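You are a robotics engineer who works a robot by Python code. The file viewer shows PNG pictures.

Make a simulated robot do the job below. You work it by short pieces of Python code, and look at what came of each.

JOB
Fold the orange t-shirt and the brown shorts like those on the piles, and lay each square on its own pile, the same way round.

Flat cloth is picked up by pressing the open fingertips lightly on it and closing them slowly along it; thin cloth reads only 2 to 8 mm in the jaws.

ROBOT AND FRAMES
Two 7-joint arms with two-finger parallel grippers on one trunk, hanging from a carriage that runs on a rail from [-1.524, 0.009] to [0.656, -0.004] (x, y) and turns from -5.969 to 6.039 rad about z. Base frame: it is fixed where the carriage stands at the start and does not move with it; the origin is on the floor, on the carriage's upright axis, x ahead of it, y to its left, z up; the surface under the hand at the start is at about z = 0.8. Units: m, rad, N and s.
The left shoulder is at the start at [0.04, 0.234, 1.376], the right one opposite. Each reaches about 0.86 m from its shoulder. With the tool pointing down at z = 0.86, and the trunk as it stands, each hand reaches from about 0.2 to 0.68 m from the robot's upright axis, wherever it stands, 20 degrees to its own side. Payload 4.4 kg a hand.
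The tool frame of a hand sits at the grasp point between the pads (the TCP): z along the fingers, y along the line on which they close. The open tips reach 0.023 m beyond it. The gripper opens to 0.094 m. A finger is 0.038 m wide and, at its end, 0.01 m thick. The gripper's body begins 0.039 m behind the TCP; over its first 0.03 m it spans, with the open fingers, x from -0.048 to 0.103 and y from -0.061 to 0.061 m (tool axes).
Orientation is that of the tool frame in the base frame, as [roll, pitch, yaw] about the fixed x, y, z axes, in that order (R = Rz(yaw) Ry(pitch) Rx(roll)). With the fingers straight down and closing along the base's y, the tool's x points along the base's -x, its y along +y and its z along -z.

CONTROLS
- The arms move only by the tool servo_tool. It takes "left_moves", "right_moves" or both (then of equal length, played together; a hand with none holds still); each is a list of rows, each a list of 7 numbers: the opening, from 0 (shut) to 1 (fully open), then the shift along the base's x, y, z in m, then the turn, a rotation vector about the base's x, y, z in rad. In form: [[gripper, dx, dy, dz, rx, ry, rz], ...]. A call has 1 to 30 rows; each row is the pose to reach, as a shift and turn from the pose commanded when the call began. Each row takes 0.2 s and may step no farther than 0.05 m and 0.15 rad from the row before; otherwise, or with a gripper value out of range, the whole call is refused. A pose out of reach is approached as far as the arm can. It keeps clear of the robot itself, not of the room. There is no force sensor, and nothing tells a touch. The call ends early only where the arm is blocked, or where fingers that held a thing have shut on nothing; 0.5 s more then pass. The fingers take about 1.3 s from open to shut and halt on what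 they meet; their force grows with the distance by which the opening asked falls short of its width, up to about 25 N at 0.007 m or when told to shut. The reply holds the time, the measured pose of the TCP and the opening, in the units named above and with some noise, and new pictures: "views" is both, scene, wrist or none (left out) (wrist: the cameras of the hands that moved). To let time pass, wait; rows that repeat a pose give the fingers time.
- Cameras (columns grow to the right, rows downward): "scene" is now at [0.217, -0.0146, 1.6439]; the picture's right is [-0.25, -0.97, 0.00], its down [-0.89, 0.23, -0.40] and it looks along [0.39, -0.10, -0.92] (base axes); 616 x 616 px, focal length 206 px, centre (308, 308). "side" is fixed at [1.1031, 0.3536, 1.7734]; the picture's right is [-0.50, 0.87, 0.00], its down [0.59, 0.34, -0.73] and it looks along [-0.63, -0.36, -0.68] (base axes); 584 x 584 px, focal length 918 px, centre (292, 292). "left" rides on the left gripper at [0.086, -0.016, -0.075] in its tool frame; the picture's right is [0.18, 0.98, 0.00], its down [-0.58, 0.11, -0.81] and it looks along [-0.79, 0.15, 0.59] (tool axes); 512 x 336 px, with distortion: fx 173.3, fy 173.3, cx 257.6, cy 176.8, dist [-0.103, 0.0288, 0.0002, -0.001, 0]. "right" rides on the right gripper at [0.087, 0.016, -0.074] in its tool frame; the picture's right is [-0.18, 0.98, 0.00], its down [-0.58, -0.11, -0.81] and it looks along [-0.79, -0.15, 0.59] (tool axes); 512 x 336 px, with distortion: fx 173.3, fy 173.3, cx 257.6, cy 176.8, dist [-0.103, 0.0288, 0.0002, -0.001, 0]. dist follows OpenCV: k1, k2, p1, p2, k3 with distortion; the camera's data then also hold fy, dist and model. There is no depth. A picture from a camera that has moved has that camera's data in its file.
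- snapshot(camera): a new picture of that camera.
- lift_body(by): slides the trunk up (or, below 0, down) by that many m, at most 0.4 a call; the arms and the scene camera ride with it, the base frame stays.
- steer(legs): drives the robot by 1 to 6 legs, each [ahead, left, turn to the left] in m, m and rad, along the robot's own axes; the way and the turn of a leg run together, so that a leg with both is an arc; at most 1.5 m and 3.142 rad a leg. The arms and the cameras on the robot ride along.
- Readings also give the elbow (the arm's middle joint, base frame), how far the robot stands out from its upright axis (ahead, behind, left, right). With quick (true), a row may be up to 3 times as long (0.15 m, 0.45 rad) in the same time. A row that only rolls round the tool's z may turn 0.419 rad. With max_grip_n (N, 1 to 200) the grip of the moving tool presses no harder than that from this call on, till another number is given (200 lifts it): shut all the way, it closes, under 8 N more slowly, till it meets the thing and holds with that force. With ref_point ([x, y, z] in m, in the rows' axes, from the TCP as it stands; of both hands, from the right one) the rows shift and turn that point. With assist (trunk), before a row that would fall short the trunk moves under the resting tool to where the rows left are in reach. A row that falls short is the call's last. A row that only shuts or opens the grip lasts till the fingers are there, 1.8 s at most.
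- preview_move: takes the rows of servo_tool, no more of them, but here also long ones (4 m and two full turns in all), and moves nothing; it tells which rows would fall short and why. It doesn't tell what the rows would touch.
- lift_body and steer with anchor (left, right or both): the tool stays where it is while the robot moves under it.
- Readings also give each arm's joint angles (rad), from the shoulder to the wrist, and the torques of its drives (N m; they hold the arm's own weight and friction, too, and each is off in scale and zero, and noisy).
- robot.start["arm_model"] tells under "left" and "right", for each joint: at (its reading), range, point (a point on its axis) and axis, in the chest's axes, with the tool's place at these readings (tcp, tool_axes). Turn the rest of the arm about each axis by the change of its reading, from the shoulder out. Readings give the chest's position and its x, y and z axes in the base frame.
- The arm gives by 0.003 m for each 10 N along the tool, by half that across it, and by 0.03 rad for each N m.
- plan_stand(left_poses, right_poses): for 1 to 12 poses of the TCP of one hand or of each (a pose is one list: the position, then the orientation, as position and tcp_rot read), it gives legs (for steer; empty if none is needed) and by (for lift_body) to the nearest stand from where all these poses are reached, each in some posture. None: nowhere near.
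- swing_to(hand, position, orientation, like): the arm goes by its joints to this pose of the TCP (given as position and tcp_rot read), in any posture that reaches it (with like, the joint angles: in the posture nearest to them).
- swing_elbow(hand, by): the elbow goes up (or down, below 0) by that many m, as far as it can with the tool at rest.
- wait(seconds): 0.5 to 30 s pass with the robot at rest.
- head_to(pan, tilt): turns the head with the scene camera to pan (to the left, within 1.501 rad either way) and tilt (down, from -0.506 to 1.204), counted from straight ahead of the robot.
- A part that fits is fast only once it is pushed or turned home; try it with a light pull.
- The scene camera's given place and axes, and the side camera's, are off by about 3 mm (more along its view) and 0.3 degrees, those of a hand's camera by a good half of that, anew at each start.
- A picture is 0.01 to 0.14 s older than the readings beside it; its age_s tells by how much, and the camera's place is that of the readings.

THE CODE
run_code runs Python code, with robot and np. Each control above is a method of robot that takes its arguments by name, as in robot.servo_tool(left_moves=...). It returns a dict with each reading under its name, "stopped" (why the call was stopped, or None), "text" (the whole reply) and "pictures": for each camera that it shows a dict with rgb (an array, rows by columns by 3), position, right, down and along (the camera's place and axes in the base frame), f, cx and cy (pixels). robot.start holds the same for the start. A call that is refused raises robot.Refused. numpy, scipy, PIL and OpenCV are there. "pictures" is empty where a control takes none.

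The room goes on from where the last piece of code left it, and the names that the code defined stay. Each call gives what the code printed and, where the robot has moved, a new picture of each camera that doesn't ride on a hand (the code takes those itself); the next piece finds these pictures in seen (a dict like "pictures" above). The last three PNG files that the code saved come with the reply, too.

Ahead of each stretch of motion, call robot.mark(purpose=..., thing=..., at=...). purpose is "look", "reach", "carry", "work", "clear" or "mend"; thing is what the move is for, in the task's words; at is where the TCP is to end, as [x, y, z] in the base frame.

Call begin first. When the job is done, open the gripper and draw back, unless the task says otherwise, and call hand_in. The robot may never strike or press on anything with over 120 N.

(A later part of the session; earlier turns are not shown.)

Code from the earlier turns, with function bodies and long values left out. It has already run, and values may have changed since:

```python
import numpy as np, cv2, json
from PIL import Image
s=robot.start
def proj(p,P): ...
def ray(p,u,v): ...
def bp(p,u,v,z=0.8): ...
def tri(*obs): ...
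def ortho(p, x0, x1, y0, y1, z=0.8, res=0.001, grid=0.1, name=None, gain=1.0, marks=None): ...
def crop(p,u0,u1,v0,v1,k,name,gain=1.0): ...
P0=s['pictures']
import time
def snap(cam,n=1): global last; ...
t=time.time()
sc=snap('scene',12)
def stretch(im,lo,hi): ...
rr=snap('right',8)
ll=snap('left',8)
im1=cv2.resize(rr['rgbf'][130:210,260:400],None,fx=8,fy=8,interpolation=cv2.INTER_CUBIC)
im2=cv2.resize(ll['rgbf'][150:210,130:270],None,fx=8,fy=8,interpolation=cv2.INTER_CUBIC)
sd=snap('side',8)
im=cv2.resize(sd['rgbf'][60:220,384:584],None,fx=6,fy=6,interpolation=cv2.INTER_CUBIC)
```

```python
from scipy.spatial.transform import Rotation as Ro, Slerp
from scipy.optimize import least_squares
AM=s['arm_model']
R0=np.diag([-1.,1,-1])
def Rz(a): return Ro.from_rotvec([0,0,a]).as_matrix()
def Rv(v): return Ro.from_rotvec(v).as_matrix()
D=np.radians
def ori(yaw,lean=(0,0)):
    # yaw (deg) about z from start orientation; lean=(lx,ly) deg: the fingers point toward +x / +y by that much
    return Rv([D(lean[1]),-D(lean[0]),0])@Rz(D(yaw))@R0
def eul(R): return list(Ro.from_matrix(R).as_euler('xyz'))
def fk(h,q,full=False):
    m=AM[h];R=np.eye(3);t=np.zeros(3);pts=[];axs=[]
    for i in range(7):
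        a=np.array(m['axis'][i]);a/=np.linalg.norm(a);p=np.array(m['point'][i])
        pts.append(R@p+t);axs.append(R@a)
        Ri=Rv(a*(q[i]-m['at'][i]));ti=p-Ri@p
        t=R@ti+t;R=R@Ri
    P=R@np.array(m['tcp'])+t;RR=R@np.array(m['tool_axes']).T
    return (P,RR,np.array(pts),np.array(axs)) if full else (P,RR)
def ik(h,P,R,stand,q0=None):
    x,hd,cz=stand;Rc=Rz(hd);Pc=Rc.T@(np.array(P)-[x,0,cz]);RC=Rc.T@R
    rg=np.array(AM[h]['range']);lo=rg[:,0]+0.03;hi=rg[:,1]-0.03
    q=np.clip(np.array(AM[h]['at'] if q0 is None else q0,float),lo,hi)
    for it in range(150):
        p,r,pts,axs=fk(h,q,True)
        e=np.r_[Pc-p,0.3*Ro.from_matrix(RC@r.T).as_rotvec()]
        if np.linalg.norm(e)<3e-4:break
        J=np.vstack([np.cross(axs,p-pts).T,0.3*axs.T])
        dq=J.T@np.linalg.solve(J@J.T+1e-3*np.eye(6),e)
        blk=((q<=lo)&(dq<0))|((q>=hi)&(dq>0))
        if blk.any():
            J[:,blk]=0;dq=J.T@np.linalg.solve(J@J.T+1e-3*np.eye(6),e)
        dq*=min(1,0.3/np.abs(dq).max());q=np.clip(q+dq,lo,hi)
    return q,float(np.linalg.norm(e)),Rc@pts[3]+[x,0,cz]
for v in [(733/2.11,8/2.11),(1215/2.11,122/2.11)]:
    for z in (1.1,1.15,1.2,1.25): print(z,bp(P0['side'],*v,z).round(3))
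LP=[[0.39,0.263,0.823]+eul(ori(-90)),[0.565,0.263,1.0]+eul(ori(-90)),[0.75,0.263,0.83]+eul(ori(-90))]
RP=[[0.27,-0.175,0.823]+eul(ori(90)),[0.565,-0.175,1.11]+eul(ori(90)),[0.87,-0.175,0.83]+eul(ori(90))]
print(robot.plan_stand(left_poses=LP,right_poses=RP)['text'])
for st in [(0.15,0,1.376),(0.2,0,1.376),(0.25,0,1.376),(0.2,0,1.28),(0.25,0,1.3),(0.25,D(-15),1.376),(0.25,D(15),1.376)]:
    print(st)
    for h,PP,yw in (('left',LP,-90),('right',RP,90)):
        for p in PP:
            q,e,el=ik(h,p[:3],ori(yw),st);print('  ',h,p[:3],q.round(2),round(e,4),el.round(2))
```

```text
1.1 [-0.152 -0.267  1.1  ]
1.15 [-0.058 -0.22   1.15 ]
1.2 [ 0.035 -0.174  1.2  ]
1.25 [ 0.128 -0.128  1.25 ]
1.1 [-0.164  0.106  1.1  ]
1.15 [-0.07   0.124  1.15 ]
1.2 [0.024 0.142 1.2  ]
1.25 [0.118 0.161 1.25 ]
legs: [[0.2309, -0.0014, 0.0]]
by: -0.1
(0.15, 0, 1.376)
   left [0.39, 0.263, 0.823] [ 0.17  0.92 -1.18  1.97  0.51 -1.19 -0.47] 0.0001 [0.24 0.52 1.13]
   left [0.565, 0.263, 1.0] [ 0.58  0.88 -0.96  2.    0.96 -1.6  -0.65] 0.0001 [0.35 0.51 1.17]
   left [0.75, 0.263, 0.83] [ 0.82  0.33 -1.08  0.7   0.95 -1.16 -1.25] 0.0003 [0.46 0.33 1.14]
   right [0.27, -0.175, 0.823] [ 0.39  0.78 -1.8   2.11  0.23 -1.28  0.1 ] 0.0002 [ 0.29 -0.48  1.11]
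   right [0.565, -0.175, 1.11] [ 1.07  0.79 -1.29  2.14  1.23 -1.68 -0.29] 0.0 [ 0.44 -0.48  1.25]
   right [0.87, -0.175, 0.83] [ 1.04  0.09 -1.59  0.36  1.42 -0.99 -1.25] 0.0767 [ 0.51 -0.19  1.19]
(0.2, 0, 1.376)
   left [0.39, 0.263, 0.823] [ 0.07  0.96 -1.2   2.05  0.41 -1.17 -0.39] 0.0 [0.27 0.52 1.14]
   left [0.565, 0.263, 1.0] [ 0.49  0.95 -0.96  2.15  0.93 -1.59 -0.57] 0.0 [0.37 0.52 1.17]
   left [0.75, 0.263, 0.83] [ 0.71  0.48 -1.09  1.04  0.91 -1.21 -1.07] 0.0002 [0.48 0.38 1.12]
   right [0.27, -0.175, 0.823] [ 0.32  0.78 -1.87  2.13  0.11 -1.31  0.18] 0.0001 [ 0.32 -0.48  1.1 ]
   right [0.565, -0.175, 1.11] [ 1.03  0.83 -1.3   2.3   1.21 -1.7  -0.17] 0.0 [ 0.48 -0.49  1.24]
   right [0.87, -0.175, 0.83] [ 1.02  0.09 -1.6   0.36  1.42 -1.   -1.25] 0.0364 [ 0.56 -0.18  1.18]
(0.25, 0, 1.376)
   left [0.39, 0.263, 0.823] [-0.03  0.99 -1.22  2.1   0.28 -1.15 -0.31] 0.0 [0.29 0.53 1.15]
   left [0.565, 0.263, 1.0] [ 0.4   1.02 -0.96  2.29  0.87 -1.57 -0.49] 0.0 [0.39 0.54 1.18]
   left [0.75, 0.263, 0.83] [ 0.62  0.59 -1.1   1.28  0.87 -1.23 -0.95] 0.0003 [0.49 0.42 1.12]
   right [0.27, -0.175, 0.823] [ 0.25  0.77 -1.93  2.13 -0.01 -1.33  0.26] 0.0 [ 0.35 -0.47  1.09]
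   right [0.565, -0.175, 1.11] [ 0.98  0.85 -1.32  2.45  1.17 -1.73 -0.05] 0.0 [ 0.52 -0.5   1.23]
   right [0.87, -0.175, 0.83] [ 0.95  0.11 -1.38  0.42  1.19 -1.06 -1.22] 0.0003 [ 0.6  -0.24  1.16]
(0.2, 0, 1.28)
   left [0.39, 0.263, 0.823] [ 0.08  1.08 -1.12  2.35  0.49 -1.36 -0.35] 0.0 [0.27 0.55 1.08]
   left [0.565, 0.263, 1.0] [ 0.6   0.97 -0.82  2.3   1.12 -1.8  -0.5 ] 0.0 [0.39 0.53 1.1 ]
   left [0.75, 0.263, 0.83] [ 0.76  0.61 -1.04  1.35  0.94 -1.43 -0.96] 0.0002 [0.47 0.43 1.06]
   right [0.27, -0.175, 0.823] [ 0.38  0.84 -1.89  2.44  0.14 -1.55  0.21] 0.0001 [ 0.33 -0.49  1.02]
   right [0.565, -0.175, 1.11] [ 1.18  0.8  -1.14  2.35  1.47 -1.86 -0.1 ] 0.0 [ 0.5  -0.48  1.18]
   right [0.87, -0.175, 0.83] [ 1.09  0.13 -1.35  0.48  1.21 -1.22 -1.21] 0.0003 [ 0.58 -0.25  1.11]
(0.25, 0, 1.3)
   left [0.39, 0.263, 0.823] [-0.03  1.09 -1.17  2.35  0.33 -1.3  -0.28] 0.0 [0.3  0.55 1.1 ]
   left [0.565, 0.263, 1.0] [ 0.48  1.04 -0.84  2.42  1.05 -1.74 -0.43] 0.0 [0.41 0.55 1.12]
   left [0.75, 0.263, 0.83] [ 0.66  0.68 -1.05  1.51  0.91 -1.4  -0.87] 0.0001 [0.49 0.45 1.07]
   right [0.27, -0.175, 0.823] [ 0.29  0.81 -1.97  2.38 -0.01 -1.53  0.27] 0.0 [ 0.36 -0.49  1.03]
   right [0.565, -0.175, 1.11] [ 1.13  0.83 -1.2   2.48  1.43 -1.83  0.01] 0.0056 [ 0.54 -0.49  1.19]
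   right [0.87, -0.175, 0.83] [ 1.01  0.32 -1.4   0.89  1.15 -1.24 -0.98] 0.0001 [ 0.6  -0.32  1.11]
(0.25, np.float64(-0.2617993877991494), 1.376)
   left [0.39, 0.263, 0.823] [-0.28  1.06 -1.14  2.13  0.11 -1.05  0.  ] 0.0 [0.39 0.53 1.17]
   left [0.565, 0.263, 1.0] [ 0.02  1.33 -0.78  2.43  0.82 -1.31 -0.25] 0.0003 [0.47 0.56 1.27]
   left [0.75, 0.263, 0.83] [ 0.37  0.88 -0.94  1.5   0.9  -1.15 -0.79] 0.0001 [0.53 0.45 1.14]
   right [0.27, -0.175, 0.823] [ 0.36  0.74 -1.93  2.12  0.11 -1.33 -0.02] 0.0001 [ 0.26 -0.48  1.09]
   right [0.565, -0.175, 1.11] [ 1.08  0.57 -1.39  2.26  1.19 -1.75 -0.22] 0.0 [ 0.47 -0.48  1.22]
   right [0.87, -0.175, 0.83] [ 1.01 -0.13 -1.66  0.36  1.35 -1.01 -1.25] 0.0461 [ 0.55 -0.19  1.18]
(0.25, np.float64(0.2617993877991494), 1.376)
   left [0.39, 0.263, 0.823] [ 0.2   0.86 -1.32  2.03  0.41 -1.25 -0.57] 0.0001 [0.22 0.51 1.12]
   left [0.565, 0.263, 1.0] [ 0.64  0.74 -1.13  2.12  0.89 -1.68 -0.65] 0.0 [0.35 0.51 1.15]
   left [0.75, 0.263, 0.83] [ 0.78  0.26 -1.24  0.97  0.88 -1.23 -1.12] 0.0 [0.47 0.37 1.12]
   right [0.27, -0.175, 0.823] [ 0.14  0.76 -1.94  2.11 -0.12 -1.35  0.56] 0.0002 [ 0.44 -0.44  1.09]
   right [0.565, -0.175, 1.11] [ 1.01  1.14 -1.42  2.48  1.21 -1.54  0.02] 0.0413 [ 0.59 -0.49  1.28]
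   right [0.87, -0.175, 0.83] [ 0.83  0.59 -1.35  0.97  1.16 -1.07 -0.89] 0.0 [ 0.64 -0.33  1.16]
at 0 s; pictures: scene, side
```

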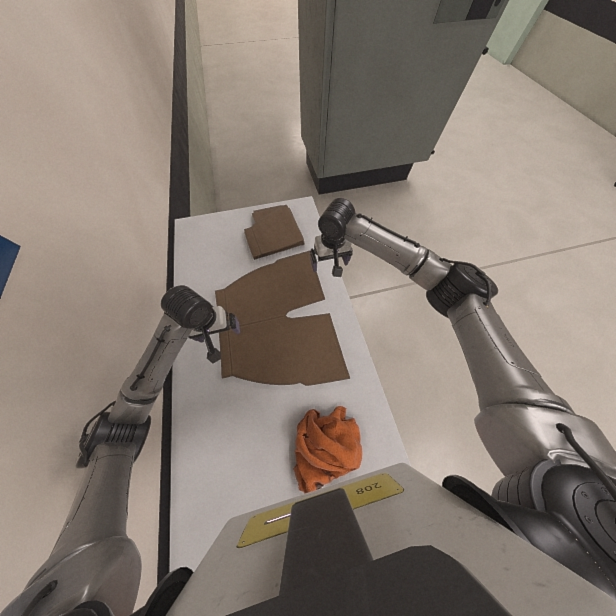

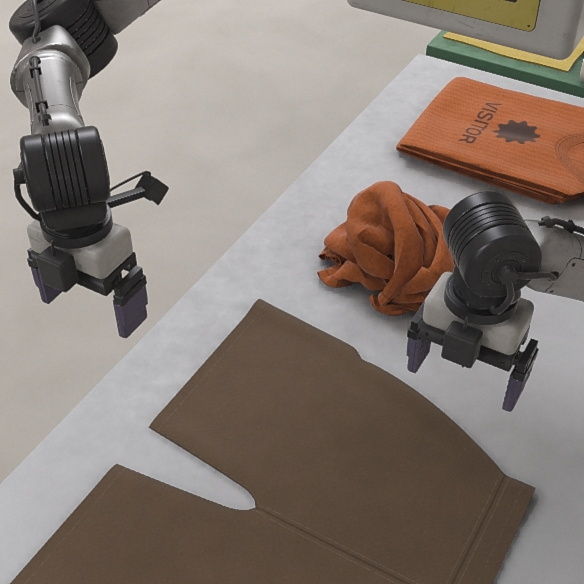

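```python
from scipy.interpolate import PchipInterpolator
H=('left','right')
cmd={};grip={'left':1.0,'right':1.0};st=dict(s)
def meas(r,h): return np.array(r[h+'_position']),Ro.from_euler('xyz',r[h+'_tcp_rot']).as_matrix()
def sync(r,hs=H):
    global st;st=r
    for h in hs: cmd[h]=meas(r,h)
sync(s)
cmd['left']=(cmd['left'][0],R0.copy());cmd['right']=(cmd['right'][0],R0.copy())
def show(r):
    print('t',r['clock'],'stopped',r['stopped'],'base',r['robot x, y, heading'],'chest z',r['chest position'][2])
    for h in H:
        P,R=meas(r,h)
        print(' ',h,P,'err mm',((P-cmd[h][0])*1000).round(1),'rot err',Ro.from_matrix(R@cmd[h][1].T).as_rotvec().round(3),'w',r[h+'_gripper_width'],'q',r[h+'_joint angles'],'tau',r[h+'_joint torques'])
def build(W,v=0.04,w=0.125,ease=True,n=None):
    # W: {hand:[(P,R or None,g or None),...]}; gives absolute poses for each row
    K={}
    for h,ws in W.items():
        P=[cmd[h][0]];R=[cmd[h][1]];G=[grip[h]]
        for x in ws:
            x=list(x)+[None]*(3-len(x))
            P.append(P[-1] if x[0] is None else np.array(x[0],float));R.append(R[-1] if x[1] is None else x[1]);G.append(G[-1] if x[2] is None else x[2])
        K[h]=(np.array(P),Ro.from_matrix(np.array(R)),np.array(G,float))
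    m=len(next(iter(K.values()))[0]);vs=np.broadcast_to(v,(m-1,))
    seg=np.full(m-1,0.3)
    for h,(P,R,G) in K.items():
        seg=np.maximum(seg,np.linalg.norm(np.diff(P,axis=0),axis=1)/vs)
        seg=np.maximum(seg,(R[1:]*R[:-1].inv()).magnitude()/w)
        seg=np.maximum(seg,np.abs(np.diff(G))/0.2)
    T=np.r_[0,np.cumsum(seg)]
    N=n or int(np.ceil(T[-1]+(1.5 if ease else 0)))
    while True:
        sp=np.ones(N)
        if ease and N>=4: sp[0]=0.45;sp[1]=0.85;sp[-1]=0.35;sp[-2]=0.75
        t=np.cumsum(sp)/sp.sum()*T[-1];t=np.minimum(t,T[-1])
        out={};ok=True
        for h,(P,R,G) in K.items():
            PP=PchipInterpolator(T,P)(t) if m>2 else P[0]+np.outer(t/T[-1],P[1]-P[0])
            RR=Slerp(T,R)(t);GG=np.clip(np.interp(t,T,G),0,1)
            out[h]=(PP,RR,GG)
            R2=Ro.concatenate([R[:1],RR])
            if np.linalg.norm(np.diff(np.vstack([P[0],PP]),axis=0),axis=1).max()>0.0495 or (R2[1:]*R2[:-1].inv()).magnitude().max()>0.148: ok=False
        if ok: return out
        N+=1
def rows_of(out,i0,i1):
    kw={}
    for h,(PP,RR,GG) in out.items():
        Rc=Ro.from_matrix(cmd[h][1])
        kw[h+'_moves']=[[float(GG[i])]+[float(a) for a in PP[i]-cmd[h][0]]+[float(a) for a in (RR[i]*Rc.inv()).as_rotvec()] for i in range(i0,i1)]
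    return kw
def play(out,quiet=False,**extra):
    global st
    N=len(next(iter(out.values()))[0]);k=int(np.ceil(N/30));b=np.linspace(0,N,k+1).round().astype(int)
    for i0,i1 in zip(b[:-1],b[1:]):
        t0=time.time()
        r=robot.servo_tool(**rows_of(out,i0,i1),**extra);st=r
        bad=bool(r['stopped'])
        for h,(PP,RR,GG) in out.items():
            cmd[h]=(PP[i1-1].copy(),RR[i1-1].as_matrix());grip[h]=float(GG[i1-1])
            if np.linalg.norm(meas(r,h)[0]-cmd[h][0])>0.012: bad=True
        if not quiet or bad: print('rows',i1-i0,'wall',round(time.time()-t0,1));show(r)
        if bad:
            print(r['text']);sync(r,list(out));raise RuntimeError('short')
    return r
def WW(L,R):
    W={}
    if L: W['left']=L
    if R: W['right']=R
    return W
def move(L=None,R=None,v=0.04,w=0.125,ease=True,n=None,quiet=False,**extra):
    return play(build(WW(L,R),v,w,ease,n),quiet,**extra)
def prev(L=None,R=None,v=0.04,w=0.125):
    out=build(WW(L,R),v,w);N=len(next(iter(out.values()))[0]);kw=rows_of(out,0,N)
    if N>30:
        idx=np.linspace(0,N-1,30).round().astype(int);kw={k:[x[i] for i in idx] for k,x in kw.items()}
    print('N',N,robot.preview_move(**kw)['text'])
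g=0.055/0.094
L=[([0.398,0.264,0.90],ori(-90),g)];R=[([0.279,-0.176,0.90],ori(90),g)]
prev(L,R)
robot.mark(purpose='reach',thing='brown shorts',at=[0.279,-0.176,0.823])
r=move(L,R)
print(r['text'])
l1=snap('left',2);r1=snap('right',2)
Image.fromarray(cv2.resize(np.vstack([l1['rgb'],r1['rgb']]),None,fx=2,fy=2,interpolation=cv2.INTER_CUBIC)).save('a.png')
```

```text
N 15 every row is in reach
rows 15 wall 1.4
t 1.1 stopped stopped in row 4 (left hand): the arm was blocked; the commanded pose is now the measured one base [0.0012, 0.002, -0.002] chest z 1.3761
  left [0.4564 0.1989 1.0575] err mm [ 58.4 -65.1 157.5] rot err [0.003 0.    1.448] w 0.087 q [0.616, 0.609, -0.768, 1.955, 0.901, -1.915, 0.785] tau [13.77, 5.46, 4.09, 3.97, 0.08, -0.19, 0.06]
  right [ 0.5694 -0.1815  1.0876] err mm [290.4  -5.5 187.6] rot err [-1.000e-03 -4.000e-03 -1.443e+00] w 0.0847 q [1.061, 0.562, -1.147, 1.546, 1.136, -1.686, 0.74] tau [20.45, 4.66, 9.01, 3.82, 0.33, -0.12, 0.38]
clock: 1.1
left_position: [0.4564, 0.1989, 1.0575]
left_tcp_rot: [3.14, -0.002, 3.019]
left_gripper_width: 0.087
left_joint angles: [0.616, 0.609, -0.768, 1.955, 0.901, -1.915, 0.785]
left_joint torques: [13.77, 5.46, 4.09, 3.97, 0.08, -0.19, 0.06]
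left_elbow: [0.243, 0.431, 1.128]
right_position: [0.5694, -0.1815, 1.0876]
right_tcp_rot: [-3.138, 0.002, -3.014]
right_gripper_width: 0.0847
right_joint angles: [1.061, 0.562, -1.147, 1.546, 1.136, -1.686, 0.74]
right_joint torques: [20.45, 4.66, 9.01, 3.82, 0.33, -0.12, 0.38]
right_elbow: [0.336, -0.41, 1.225]
left joints allow a turn about the tool's z of: [4.014, -2.269]
right joints allow a turn about the tool's z of: [2.443, -3.84]
trunk travel left (down, up): [-0.513, 0.257]
robot x, y, heading: [0.0012, 0.002, -0.002]
stands out: [0.62, 0.09, 0.51, 0.49]
chest position: [0.001, -0.0003, 1.3761]
chest axes: [[1.0, -0.0001, 0.001], [0.0001, 1.0, -0.0003], [-0.001, 0.0003, 1.0]]
head pan, tilt: [-0.251, 1.161]
stopped in row 4 (left hand): the arm was blocked; the commanded pose is now the measured one
Traceback (most recent call last):
  File "code5", line 82, in <module>
    r=move(L,R)
  File "code5", line 72, in move
    return play(build(WW(L,R),v,w,ease,n),quiet,**extra)
  File "code5", line 64, in play
    print(r['text']);sync(r,list(out));raise RuntimeError('short')
                                       ^^^^^^^^^^^^^^^^^^^^^^^^^^^
RuntimeError: short
at 1 s; pictures: scene, side
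```

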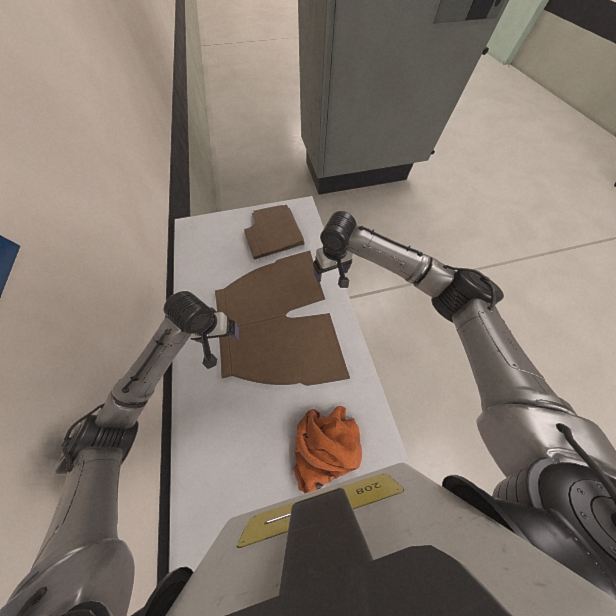

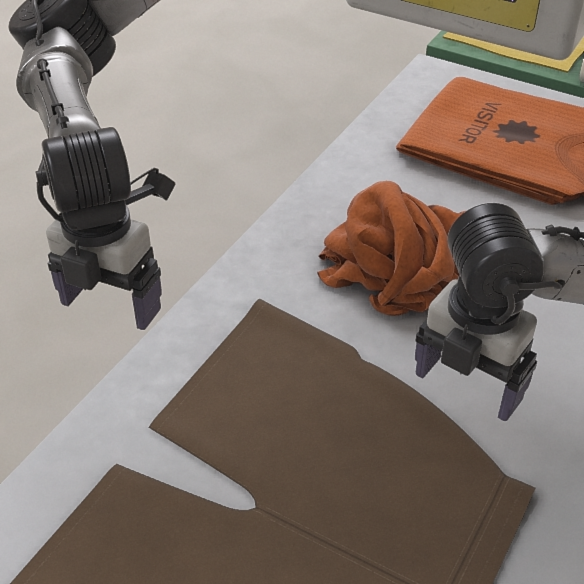

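```python
sc=snap('scene',3)
crop(sc,0,308,0,308,4,'a.png')
crop(sc,0,308,308,616,4,'b.png')
for uv in [(197,10),(203,100),(210,160),(216,205)]: print(uv,bp(sc,*uv,0.0).round(3))
for uv in [(175,219),(170,560),(172,400)]: print('table edge',bp(sc,*uv,0.8).round(3))
pr=robot.preview_move(left_moves=[[0.9,0,0,-0.04,0,0,0]])
print({k:v for k,v in pr.items()})
for h in H:
    P,R,pts,ax=fk(h,st[h+'_joint angles'],True);print(h,(pts+[0,0,1.376]).round(3),P+[0,0,1.376])
```

```text
(197, 10) [8.961 0.438 0.   ]
(203, 100) [4.728 0.511 0.   ]
(210, 160) [3.199 0.501 0.   ]
(216, 205) [2.376 0.487 0.   ]
table edge [1.273 0.469 0.8  ]
table edge [-0.101  0.481  0.8  ]
table edge [0.337 0.479 0.8  ]
{'stopped': None, 'text': 'every row is in reach', 'every row is in reach': '', 'pictures': {}}
left [[0.04  0.161 1.376]
 [0.04  0.234 1.376]
 [0.093 0.299 1.301]
 [0.243 0.431 1.128]
 [0.327 0.363 1.145]
 [0.455 0.199 1.219]
 [0.455 0.199 1.164]] [0.4544702  0.19895954 1.05709413]
right [[ 0.04  -0.161  1.376]
 [ 0.04  -0.234  1.376]
 [ 0.123 -0.294  1.33 ]
 [ 0.336 -0.41   1.225]
 [ 0.426 -0.348  1.224]
 [ 0.568 -0.18   1.249]
 [ 0.568 -0.181  1.194]] [ 0.56793142 -0.18105543  1.08652172]
at 1 s; pictures: scene, side, a.png, b.png
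```

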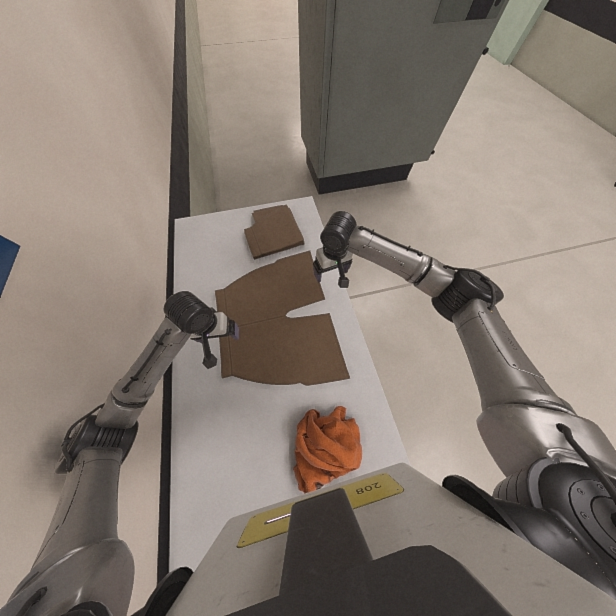

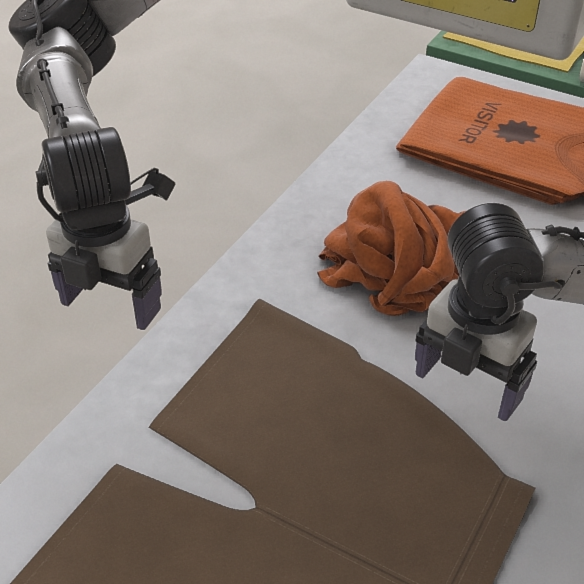

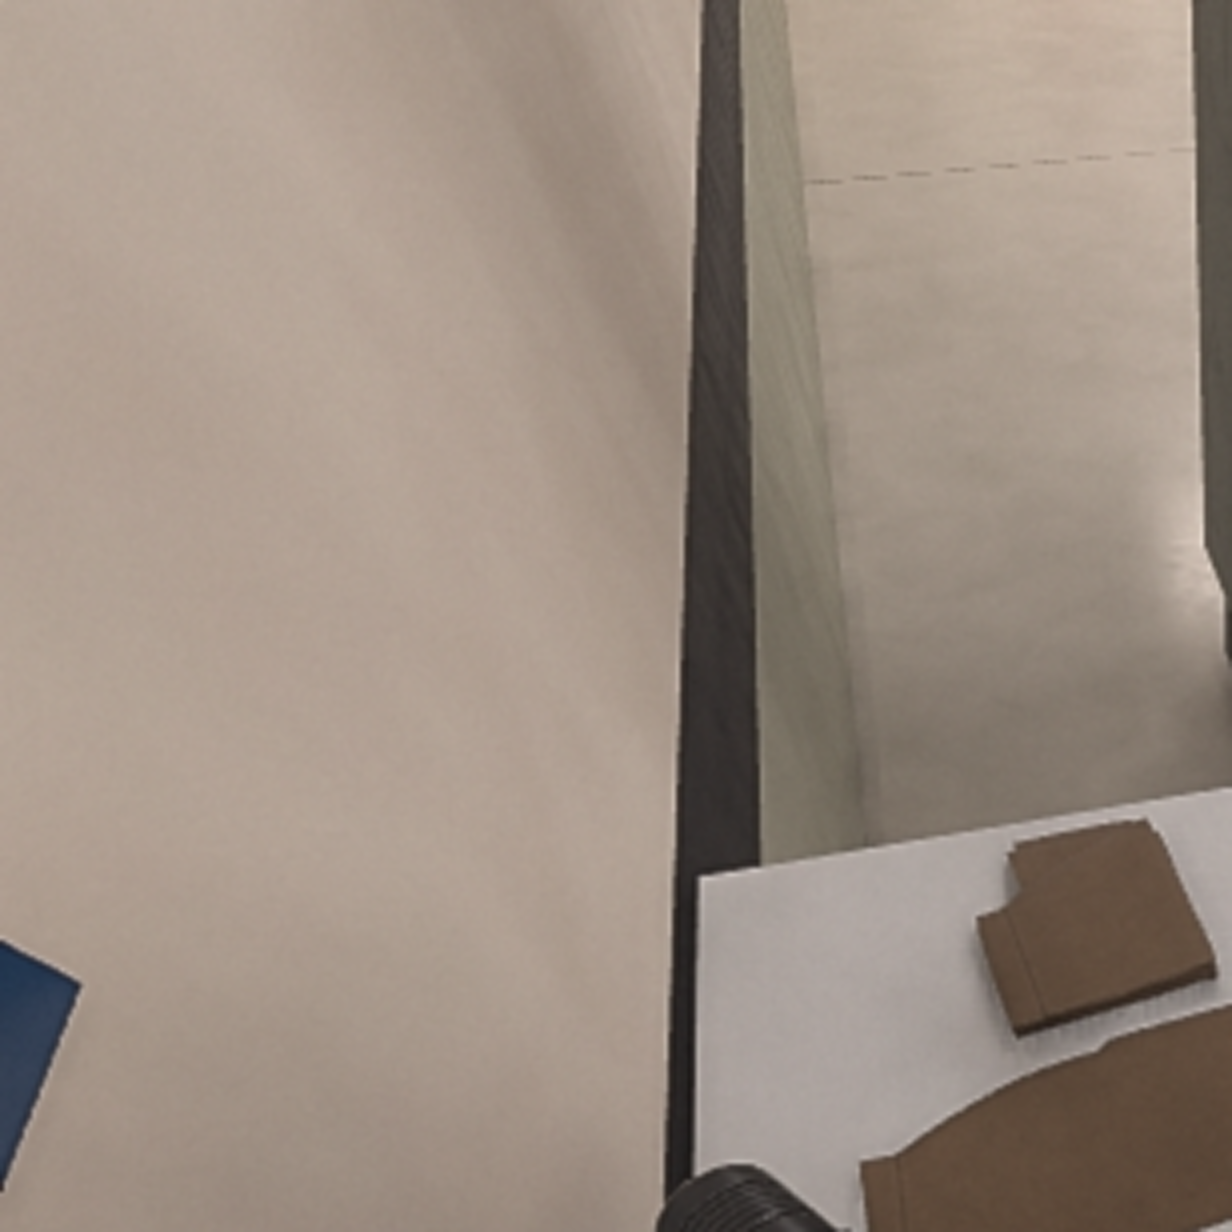

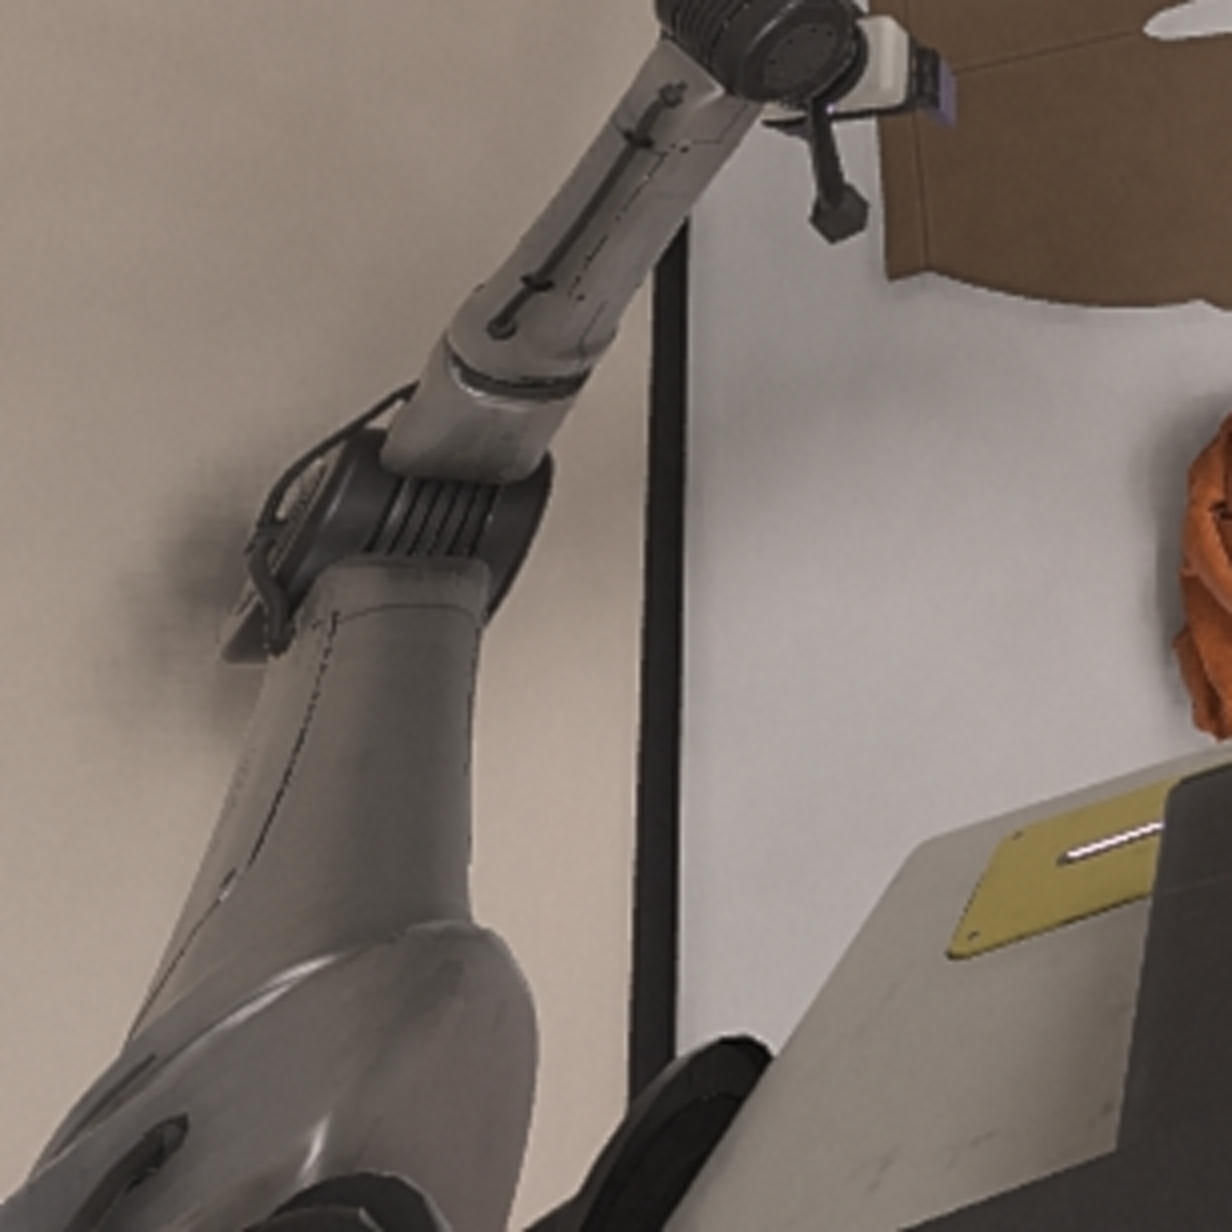

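```python
def jac(h,q):
    p,r,pts,axs=fk(h,q,True);return np.vstack([np.cross(axs,p-pts).T,axs.T])
def null(h,q):
    n=np.linalg.svd(jac(h,q))[2][-1];return n*np.sign(n[1]-n[2])
for h in H:
    q0=np.array(s[h+'_joint angles']);q1=np.array(st[h+'_joint angles'])
    n=null(h,(q0+q1)/2);print(h,'dq',(q1-q0).round(3),'null',n.round(2),'comp',((q1-q0)@n).round(3))
def family(h,P,R,stand,q0,step=0.1,N=60):
    q,e,el=ik(h,P,R,stand,q0);res=[(q,e,el)]
    rg=np.array(AM[h]['range'])
    for sg in (1,-1):
        qq=q.copy();n0=null(h,qq)*sg
        for i in range(N):
            n=null(h,qq);n*=np.sign(n@n0);n0=n
            q2,e,el=ik(h,P,R,stand,qq+step*n)
            if e>1e-3 or np.linalg.norm(q2-qq)<step*0.3:break
            qq=q2
            if sg>0:res.append((qq,e,el))
            else:res.insert(0,(qq,e,el))
    return res
for P in ([0.4564,0.1989,1.0575],[0.398,0.264,0.90],[0.398,0.264,0.823]):
    print(P)
    for q,e,el in family('left',P,ori(-7) if P[2]>1 else ori(-90),(0,0,1.376),st['left_joint angles'],0.2,10): print('  ',q.round(2),el.round(3))
```

```text
left dq [ 0.026  0.07  -0.096  0.002  0.051  0.094 -0.077] null [ 0.35  0.34 -0.56  0.    0.41  0.39  0.35] comp 0.117
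right dq [-0.044  0.042 -0.021  0.101 -0.007  0.017 -0.065] null [ 0.4   0.16 -0.67 -0.    0.43  0.39  0.18] comp -0.005
[0.4564, 0.1989, 1.0575]
   [ 0.56  0.55 -0.67  1.95  0.83 -1.98  0.73] [0.236 0.414 1.11 ]
   [ 0.62  0.61 -0.77  1.95  0.9  -1.91  0.78] [0.244 0.43  1.128]
   [ 0.7   0.67 -0.89  1.95  0.97 -1.83  0.85] [0.254 0.447 1.152]
   [ 0.79  0.72 -1.01  1.95  1.04 -1.75  0.9 ] [0.264 0.46  1.176]
   [ 0.88  0.75 -1.14  1.95  1.09 -1.67  0.94] [0.274 0.47  1.201]
   [ 0.99  0.78 -1.28  1.95  1.15 -1.59  0.98] [0.284 0.477 1.225]
   [ 1.09  0.8  -1.42  1.95  1.19 -1.51  1.02] [0.294 0.481 1.25 ]
   [ 1.2   0.8  -1.56  1.95  1.24 -1.43  1.04] [0.303 0.483 1.274]
   [ 1.31  0.8  -1.69  1.95  1.28 -1.35  1.07] [0.312 0.482 1.298]
   [ 1.41  0.79 -1.83  1.95  1.32 -1.27  1.1 ] [0.321 0.478 1.323]
   [ 1.52  0.76 -1.97  1.95  1.36 -1.18  1.12] [0.33  0.472 1.348]
   [ 1.62  0.72 -2.1   1.95  1.4  -1.09  1.14] [0.339 0.462 1.374]
[0.398, 0.264, 0.9]
   [ 0.01  0.09  0.01  1.83  0.09 -1.85 -1.55] [0.076 0.267 1.003]
   [ 0.02  0.18 -0.08  1.83  0.19 -1.83 -1.44] [0.077 0.3   1.008]
   [ 0.03  0.28 -0.17  1.83  0.29 -1.81 -1.33] [0.081 0.332 1.016]
   [ 0.05  0.37 -0.27  1.83  0.38 -1.77 -1.23] [0.088 0.363 1.026]
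   [ 0.08  0.46 -0.37  1.83  0.47 -1.72 -1.12] [0.098 0.392 1.04 ]
   [ 0.13  0.55 -0.48  1.83  0.55 -1.67 -1.03] [0.11  0.418 1.056]
   [ 0.19  0.63 -0.59  1.83  0.63 -1.61 -0.94] [0.123 0.441 1.074]
   [ 0.26  0.7  -0.72  1.83  0.69 -1.55 -0.86] [0.138 0.461 1.093]
   [ 0.34  0.76 -0.85  1.83  0.75 -1.49 -0.79] [0.154 0.476 1.112]
   [ 0.43  0.81 -0.98  1.83  0.8  -1.42 -0.72] [0.17  0.488 1.131]
   [ 0.52  0.85 -1.12  1.83  0.85 -1.36 -0.66] [0.186 0.497 1.15 ]
   [ 0.62  0.88 -1.26  1.83  0.88 -1.3  -0.61] [0.201 0.503 1.168]
   [ 0.73  0.89 -1.41  1.83  0.92 -1.24 -0.56] [0.217 0.506 1.186]
   [ 0.84  0.9  -1.55  1.83  0.95 -1.18 -0.51] [0.232 0.508 1.204]
   [ 0.95  0.89 -1.7   1.83  0.98 -1.11 -0.46] [0.248 0.507 1.221]
   [ 1.05  0.88 -1.84  1.83  1.01 -1.05 -0.42] [0.263 0.504 1.239]
   [ 1.16  0.86 -1.99  1.83  1.04 -0.98 -0.37] [0.279 0.498 1.257]
   [ 1.26  0.82 -2.13  1.83  1.06 -0.91 -0.31] [0.296 0.49  1.275]
   [ 1.35  0.77 -2.27  1.83  1.08 -0.83 -0.26] [0.313 0.479 1.293]
   [ 1.43  0.72 -2.4   1.83  1.1  -0.74 -0.19] [0.33  0.464 1.312]
   [ 1.5   0.65 -2.53  1.83  1.11 -0.65 -0.12] [0.348 0.445 1.33 ]
[0.398, 0.264, 0.823]
   [ 0.    0.04  0.04  1.61  0.04 -1.61 -1.61] [0.072 0.251 1.002]
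   [ 0.    0.13 -0.07  1.61  0.13 -1.61 -1.5 ] [0.072 0.283 1.005]
   [ 0.01  0.23 -0.17  1.61  0.23 -1.59 -1.4 ] [0.076 0.314 1.01 ]
   [ 0.03  0.32 -0.28  1.61  0.32 -1.56 -1.29] [0.083 0.344 1.019]
   [ 0.07  0.41 -0.39  1.61  0.4  -1.52 -1.19] [0.092 0.371 1.03 ]
   [ 0.11  0.49 -0.51  1.61  0.48 -1.48 -1.1 ] [0.105 0.397 1.043]
   [ 0.17  0.56 -0.64  1.61  0.56 -1.43 -1.01] [0.119 0.418 1.058]
   [ 0.23  0.63 -0.77  1.61  0.62 -1.37 -0.93] [0.135 0.437 1.074]
   [ 0.31  0.68 -0.9   1.61  0.68 -1.32 -0.86] [0.152 0.452 1.09 ]
   [ 0.39  0.73 -1.04  1.61  0.74 -1.26 -0.79] [0.169 0.463 1.107]
   [ 0.48  0.76 -1.18  1.61  0.79 -1.2  -0.72] [0.186 0.471 1.123]
   [ 0.58  0.78 -1.33  1.61  0.83 -1.14 -0.66] [0.203 0.477 1.14 ]
   [ 0.68  0.79 -1.48  1.61  0.87 -1.08 -0.6 ] [0.221 0.479 1.156]
   [ 0.78  0.79 -1.62  1.61  0.91 -1.02 -0.54] [0.238 0.48  1.172]
   [ 0.87  0.79 -1.77  1.61  0.95 -0.96 -0.49] [0.256 0.478 1.188]
   [ 0.97  0.77 -1.92  1.61  0.98 -0.89 -0.43] [0.274 0.473 1.204]
   [ 1.06  0.74 -2.06  1.61  1.01 -0.82 -0.37] [0.292 0.466 1.22 ]
   [ 1.15  0.7  -2.2   1.61  1.04 -0.74 -0.3 ] [0.31  0.455 1.235]
   [ 1.23  0.64 -2.34  1.61  1.06 -0.66 -0.23] [0.328 0.441 1.251]
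   [ 1.3   0.58 -2.47  1.61  1.08 -0.58 -0.16] [0.345 0.424 1.265]
   [ 1.33  0.55 -2.54  1.61  1.08 -0.54 -0.11] [0.354 0.414 1.272]
at 1 s; pictures: none, as the robot has not moved
```

```python
def track(h,q,poses,stands):
    q=np.array(q,float);res=[]
    for (P,R),sd in zip(poses,stands):
        q,e,el=ik(h,P,R,sd,q);res.append((q.copy(),e,el))
    return res
def summ(res,step=3):
    for i in list(range(0,len(res)-1,step))+[len(res)-1]:
        q,e,el=res[i];print('   ',i,q.round(2),'err',round(e,3),'elbow',el.round(3))
def stand(r=None):
    r=r or st;return (r['robot x, y, heading'][0],r['robot x, y, heading'][2],r['chest position'][2])
def sim(out,sd=None,q=None,step=4):
    sd=sd or stand();o={}
    for h,(PP,RR,GG) in out.items():
        res=track(h,(q or {}).get(h,st[h+'_joint angles']),list(zip(PP,RR.as_matrix())),[sd]*len(PP))
        Q=np.array([x[0] for x in res]);EL=np.array([x[2] for x in res])
        print(h,'N',len(PP),'max err',round(max(x[1] for x in res),4),'max elbow y',EL[:,1].max().round(3),'min elbow z',EL[:,2].min().round(3),'\n   qmin',Q.min(0).round(2),'\n   qmax',Q.max(0).round(2))
        if step: summ(res,step)
        o[h]=Q[-1]
    return o
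qa=np.array(st['left_joint angles']);qb,_,_=ik('left',[0.398,0.264,0.90],ori(-90),(0,0,1.376),[0.02,0.18,-0.08,1.83,0.19,-1.83,-1.44])
for a in np.linspace(0,1,6):
    P,R,pts,ax=fk('left',qa+(qb-qa)*a,True);print((P+[0,0,1.376]).round(3),(pts[3]+[0,0,1.376]).round(3))
sds=[(0,0,1.376+z) for z in np.linspace(0,0.1,6)]+[(x,0,1.476) for x in np.linspace(0,0.35,15)]
rl=track('left',qb,[([0.398,0.264,0.90],ori(-90))]*21,sds);summ(rl)
o=sim(build({'right':[([0.279,-0.176,0.90],ori(90),g)]}))
rr=track('right',o['right'],[([0.279,-0.176,0.90],ori(90))]*21,sds);summ(rr)
th=np.linspace(0,np.pi,20)
summ(track('left',rl[-1][0],[([0.578-0.165*np.cos(t),0.264,0.823+0.15*np.sin(t)],ori(-90)) for t in th],[sds[-1]]*20))
summ(track('right',rr[-1][0],[([0.578-0.285*np.cos(t),-0.176,0.823+0.26*np.sin(t)],ori(90)) for t in th],[sds[-1]]*20))
```

```text
[0.454 0.199 1.057] [0.243 0.431 1.128]
[0.462 0.194 1.038] [0.221 0.406 1.095]
[0.464 0.199 1.013] [0.193 0.38  1.065]
[0.456 0.214 0.981] [0.158 0.353 1.04 ]
[0.435 0.236 0.943] [0.12  0.327 1.021]
[0.398 0.264 0.9  ] [0.077 0.3   1.008]
    0 [ 0.02  0.18 -0.08  1.83  0.19 -1.83 -1.44] err 0.0 elbow [0.077 0.3   1.008]
    3 [ 0.    0.17 -0.1   1.67  0.17 -1.65 -1.46] err 0.0 elbow [0.072 0.295 1.067]
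    6 [ 0.01  0.16 -0.11  1.54  0.16 -1.53 -1.47] err 0.0 elbow [0.075 0.291 1.106]
    9 [-0.19  0.18 -0.09  1.73  0.16 -1.53 -1.45] err 0.0 elbow [0.076 0.297 1.108]
    12 [-0.39  0.19 -0.08  1.88  0.14 -1.48 -1.44] err 0.0 elbow [0.079 0.302 1.123]
    15 [-0.59  0.2  -0.07  1.99  0.13 -1.38 -1.43] err 0.0 elbow [0.087 0.305 1.153]
    18 [-0.79  0.2  -0.06  2.05  0.1  -1.25 -1.42] err 0.0 elbow [0.102 0.306 1.194]
    20 [-0.91  0.2  -0.06  2.06  0.08 -1.14 -1.41] err 0.0 elbow [0.118 0.305 1.226]
right N 14 max err 0.0003 max elbow y -0.415 min elbow z 1.159 
   qmin [ 0.7   0.58 -1.64  1.58  0.68 -1.68 -0.12] 
   qmax [ 1.05  0.8  -1.16  2.12  1.13 -1.34  0.71]
    0 [ 1.05  0.58 -1.16  1.58  1.13 -1.68  0.71] err 0.0 elbow [ 0.332 -0.415  1.222]
    4 [ 0.92  0.7  -1.27  1.85  1.07 -1.57  0.45] err 0.0 elbow [ 0.29  -0.453  1.199]
    8 [ 0.81  0.78 -1.43  2.04  0.91 -1.46  0.16] err 0.0 elbow [ 0.252 -0.476  1.18 ]
    12 [ 0.71  0.8  -1.62  2.12  0.7  -1.35 -0.1 ] err 0.0 elbow [ 0.224 -0.483  1.161]
    13 [ 0.7   0.8  -1.64  2.12  0.68 -1.34 -0.12] err 0.0 elbow [ 0.221 -0.483  1.159]
    0 [ 0.7   0.8  -1.64  2.12  0.68 -1.34 -0.12] err 0.0 elbow [ 0.221 -0.483  1.16 ]
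    3 [ 0.64  0.75 -1.66  1.95  0.62 -1.22 -0.16] err 0.0 elbow [ 0.215 -0.466  1.197]
    6 [ 0.6   0.7  -1.68  1.82  0.59 -1.14 -0.18] err 0.0 elbow [ 0.211 -0.453  1.222]
    9 [ 0.49  0.74 -1.72  1.94  0.42 -1.18 -0.05] err 0.0 elbow [ 0.252 -0.465  1.213]
    12 [ 0.37  0.76 -1.77  2.02  0.24 -1.22  0.06] err 0.0 elbow [ 0.291 -0.471  1.202]
    15 [ 0.24  0.77 -1.83  2.05  0.06 -1.26  0.17] err 0.0 elbow [ 0.327 -0.472  1.192]
    18 [ 0.11  0.75 -1.89  2.04 -0.12 -1.29  0.26] err 0.0 elbow [ 0.362 -0.468  1.183]
    20 [ 0.02  0.73 -1.92  2.   -0.23 -1.3   0.33] err 0.0 elbow [ 0.384 -0.463  1.178]
    0 [-0.76  0.17 -0.08  1.77  0.08 -1.   -1.43] err 0.0 elbow [0.158 0.297 1.187]
    3 [-0.82  0.2  -0.06  2.04  0.09 -1.2  -1.42] err 0.0 elbow [0.143 0.306 1.202]
    6 [-0.72  0.21 -0.05  2.19  0.13 -1.45 -1.41] err 0.0 elbow [0.172 0.312 1.18 ]
    9 [-0.5   0.22 -0.05  2.17  0.16 -1.65 -1.41] err 0.0 elbow [0.241 0.313 1.14 ]
    12 [-0.28  0.2  -0.08  1.99  0.18 -1.69 -1.42] err 0.0 elbow [0.32  0.307 1.114]
    15 [-0.1   0.18 -0.1   1.7   0.17 -1.58 -1.45] err 0.0 elbow [0.384 0.298 1.106]
    18 [ 0.02  0.15 -0.12  1.36  0.16 -1.37 -1.48] err 0.0 elbow [0.429 0.287 1.106]
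    19 [ 0.05  0.14 -0.13  1.25  0.15 -1.28 -1.49] err 0.0 elbow [0.44  0.283 1.107]
    0 [ 0.04  0.64 -1.9   1.73 -0.18 -1.11  0.34] err 0.0 elbow [ 0.392 -0.435  1.158]
    3 [ 0.11  0.79 -1.9   2.2  -0.13 -1.4   0.25] err 0.0 elbow [ 0.41  -0.481  1.193]
    6 [ 0.33  0.85 -1.8   2.48  0.15 -1.6   0.16] err 0.008 elbow [ 0.47  -0.497  1.219]
    9 [ 0.74  0.87 -1.71  2.48  0.63 -1.54  0.09] err 0.0 elbow [ 0.566 -0.501  1.278]
    12 [ 0.9   0.81 -1.6   2.12  0.9  -1.39 -0.18] err 0.0 elbow [ 0.61  -0.483  1.3  ]
    15 [ 0.91  0.63 -1.59  1.61  0.99 -1.2  -0.48] err 0.0 elbow [ 0.643 -0.429  1.277]
    18 [ 0.81  0.35 -1.58  0.95  1.08 -0.96 -0.81] err 0.0 elbow [ 0.653 -0.334  1.227]
    19 [ 0.76  0.21 -1.56  0.64  1.15 -0.86 -0.99] err 0.0 elbow [ 0.648 -0.283  1.207]
at 1 s; pictures: none, as the robot has not moved
```

```python
robot.mark(purpose='mend',thing='brown shorts',at=[0.398,0.264,0.90])
r=robot.swing_to(hand='left',position=[0.398,0.264,0.90],orientation=eul(ori(-90)),like=[float(a) for a in qb])
sync(r,['left']);show(r);print(r['left_elbow'],r['stands out'])
robot.mark(purpose='reach',thing='brown shorts',at=[0.279,-0.176,0.90])
r=move(R=[([0.279,-0.176,0.90],ori(90),g)]);print(r['left_elbow'],r['right_elbow'],r['stands out'])
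l1=snap('left',2);r1=snap('right',2)
def two(a,b,name='a.png',k=2,gain=1.2):
    Image.fromarray(np.clip(cv2.resize(np.vstack([a['rgb'],b['rgb']]),None,fx=k,fy=k,interpolation=cv2.INTER_CUBIC)*float(gain),0,255).astype(np.uint8)).save(name)
two(l1,r1)
```

```text
t 4.2 stopped None base [0.0011, 0.002, -0.002] chest z 1.376
  left [0.3978 0.2643 0.9   ] err mm [0. 0. 0.] rot err [0. 0. 0.] w 0.084 q [0.019, 0.211, -0.106, 1.833, 0.22, -1.826, -1.407] tau [7.94, 2.44, -0.09, 5.82, -0.19, 0.05, 0.06]
  right [ 0.5682 -0.181   1.0875] err mm [-1.2  0.5 -0.1] rot err [-0.    -0.    -0.002] w 0.0847 q [1.061, 0.562, -1.145, 1.548, 1.136, -1.686, 0.742] tau [20.86, 4.36, 8.94, 3.23, 0.2, 0.05, 0.28]
[0.078, 0.31, 1.01] [0.62, 0.09, 0.38, 0.49]
rows 14 wall 3.5
t 7.5 stopped None base [0.0011, 0.002, -0.002] chest z 1.3769
  left [0.3981 0.2643 0.9003] err mm [0.3 0.  0.3] rot err [ 0.002 -0.002  0.002] w 0.084 q [0.021, 0.211, -0.108, 1.831, 0.22, -1.824, -1.405] tau [8.25, 3.03, -0.02, 6.93, -0.11, -0.01, 0.05]
  right [ 0.2778 -0.175   0.8996] err mm [-1.2  1.  -0.4] rot err [-0.002  0.002  0.002] w 0.0547 q [0.693, 0.801, -1.627, 2.117, 0.674, -1.347, -0.129] tau [10.84, 6.76, 6.03, 5.62, 0.2, -0.11, 0.31]
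[0.079, 0.31, 1.011] [0.219, -0.482, 1.158] [0.45, 0.09, 0.38, 0.55]
at 7 s; pictures: scene, side, a.png
```

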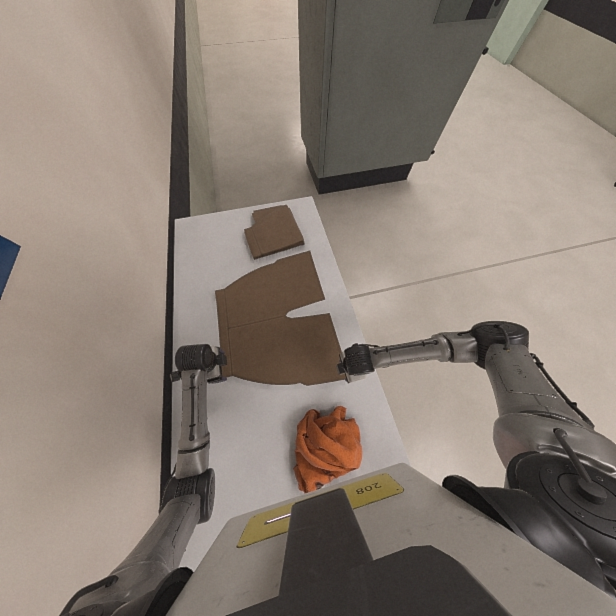

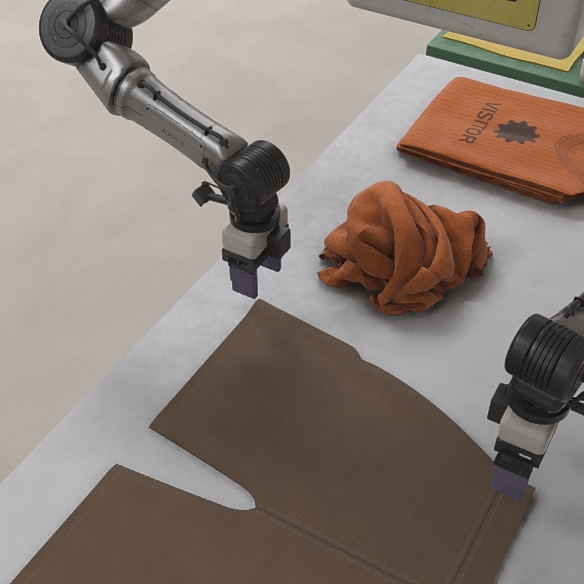

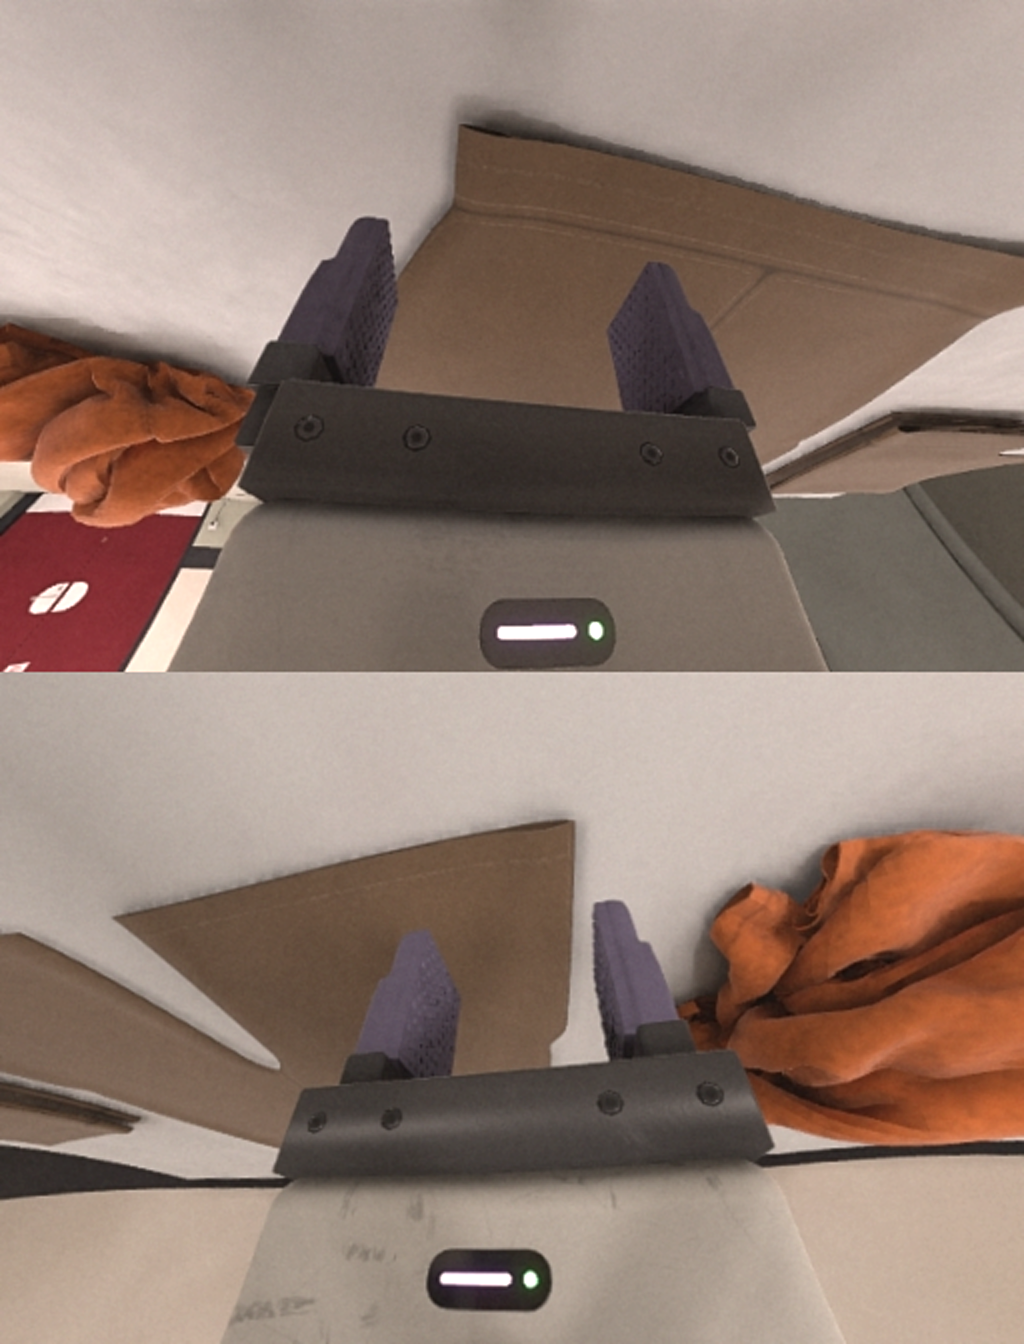

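```python
sd1=snap('side',4);sc1=snap('scene',4)
print('hem corner',tri((r1,573/2,(821-672)/2),(sd1,259.3,298.8)))
print('hem inner',tri((r1,114/2,(916-672)/2),(sd1,149.3,427)))
print('waist corner',tri((l1,459/2,124/2),(sd1,535.5,488)))
print('waist seam',tri((l1,773/2,272/2),(P0['left'],657*512/1232,380*336/1232)))
print('crotch',tri((r1,279/2,(1066-672)/2),(P0['left'],361*512/1232,310*336/1232),(sd1,255.5,508)))
print('pile near corner (-y)',tri((r1,135/2,(1127-672)/2),(P0['right'],260+153/8,130+235/8)))
print('pile near corner (+y)',tri((l1,892/2,412/2),(P0['left'],130+600/8,150+(895-640)/8)))
a=ortho(l1,0.3,0.6,0.15,0.35,z=0.805,res=0.0005,grid=0.05,gain=1.3);b=ortho(r1,0.2,0.5,-0.27,-0.07,z=0.802,res=0.0005,grid=0.05,gain=1.3)
Image.fromarray(np.hstack([a,b])).save('a.png')
crop(sd1,305,505,165,330,6,'b.png',1.3)
a=crop(l1,380,512,190,260,8,'c.png',1.3);b=crop(r1,0,132,190,260,8,'c.png',1.3);Image.fromarray(np.vstack([a,b])).save('c.png')
```

```text
hem corner (array([ 0.24979465, -0.19350909,  0.81071665]), [0.002099539474659802, 0.002099539474659944])
hem inner (array([ 0.52960065, -0.19399037,  0.80268   ]), [0.002590590337750291, 0.0025905903377501835])
waist corner (array([0.36739002, 0.28473524, 0.80255567]), [0.002370599188580329, 0.0023705991885804322])
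waist seam (array([0.56384632, 0.24753503, 0.81161611]), [0.002299587082972132, 0.002299587082972058])
crotch (array([ 0.56543511, -0.00653344,  0.80091158]), [0.002425384835637845, 0.001131250612742156, 0.001644890759136014])
pile near corner (-y) (array([ 0.6789879 , -0.11231769,  0.93407871]), [0.08971538970041074, 0.08971538970041083])
pile near corner (+y) (array([0.902226  , 0.08863604, 0.80240794]), [0.002140537382935315, 0.002140537382935354])
at 7 s; pictures: a.png, b.png, c.png
```

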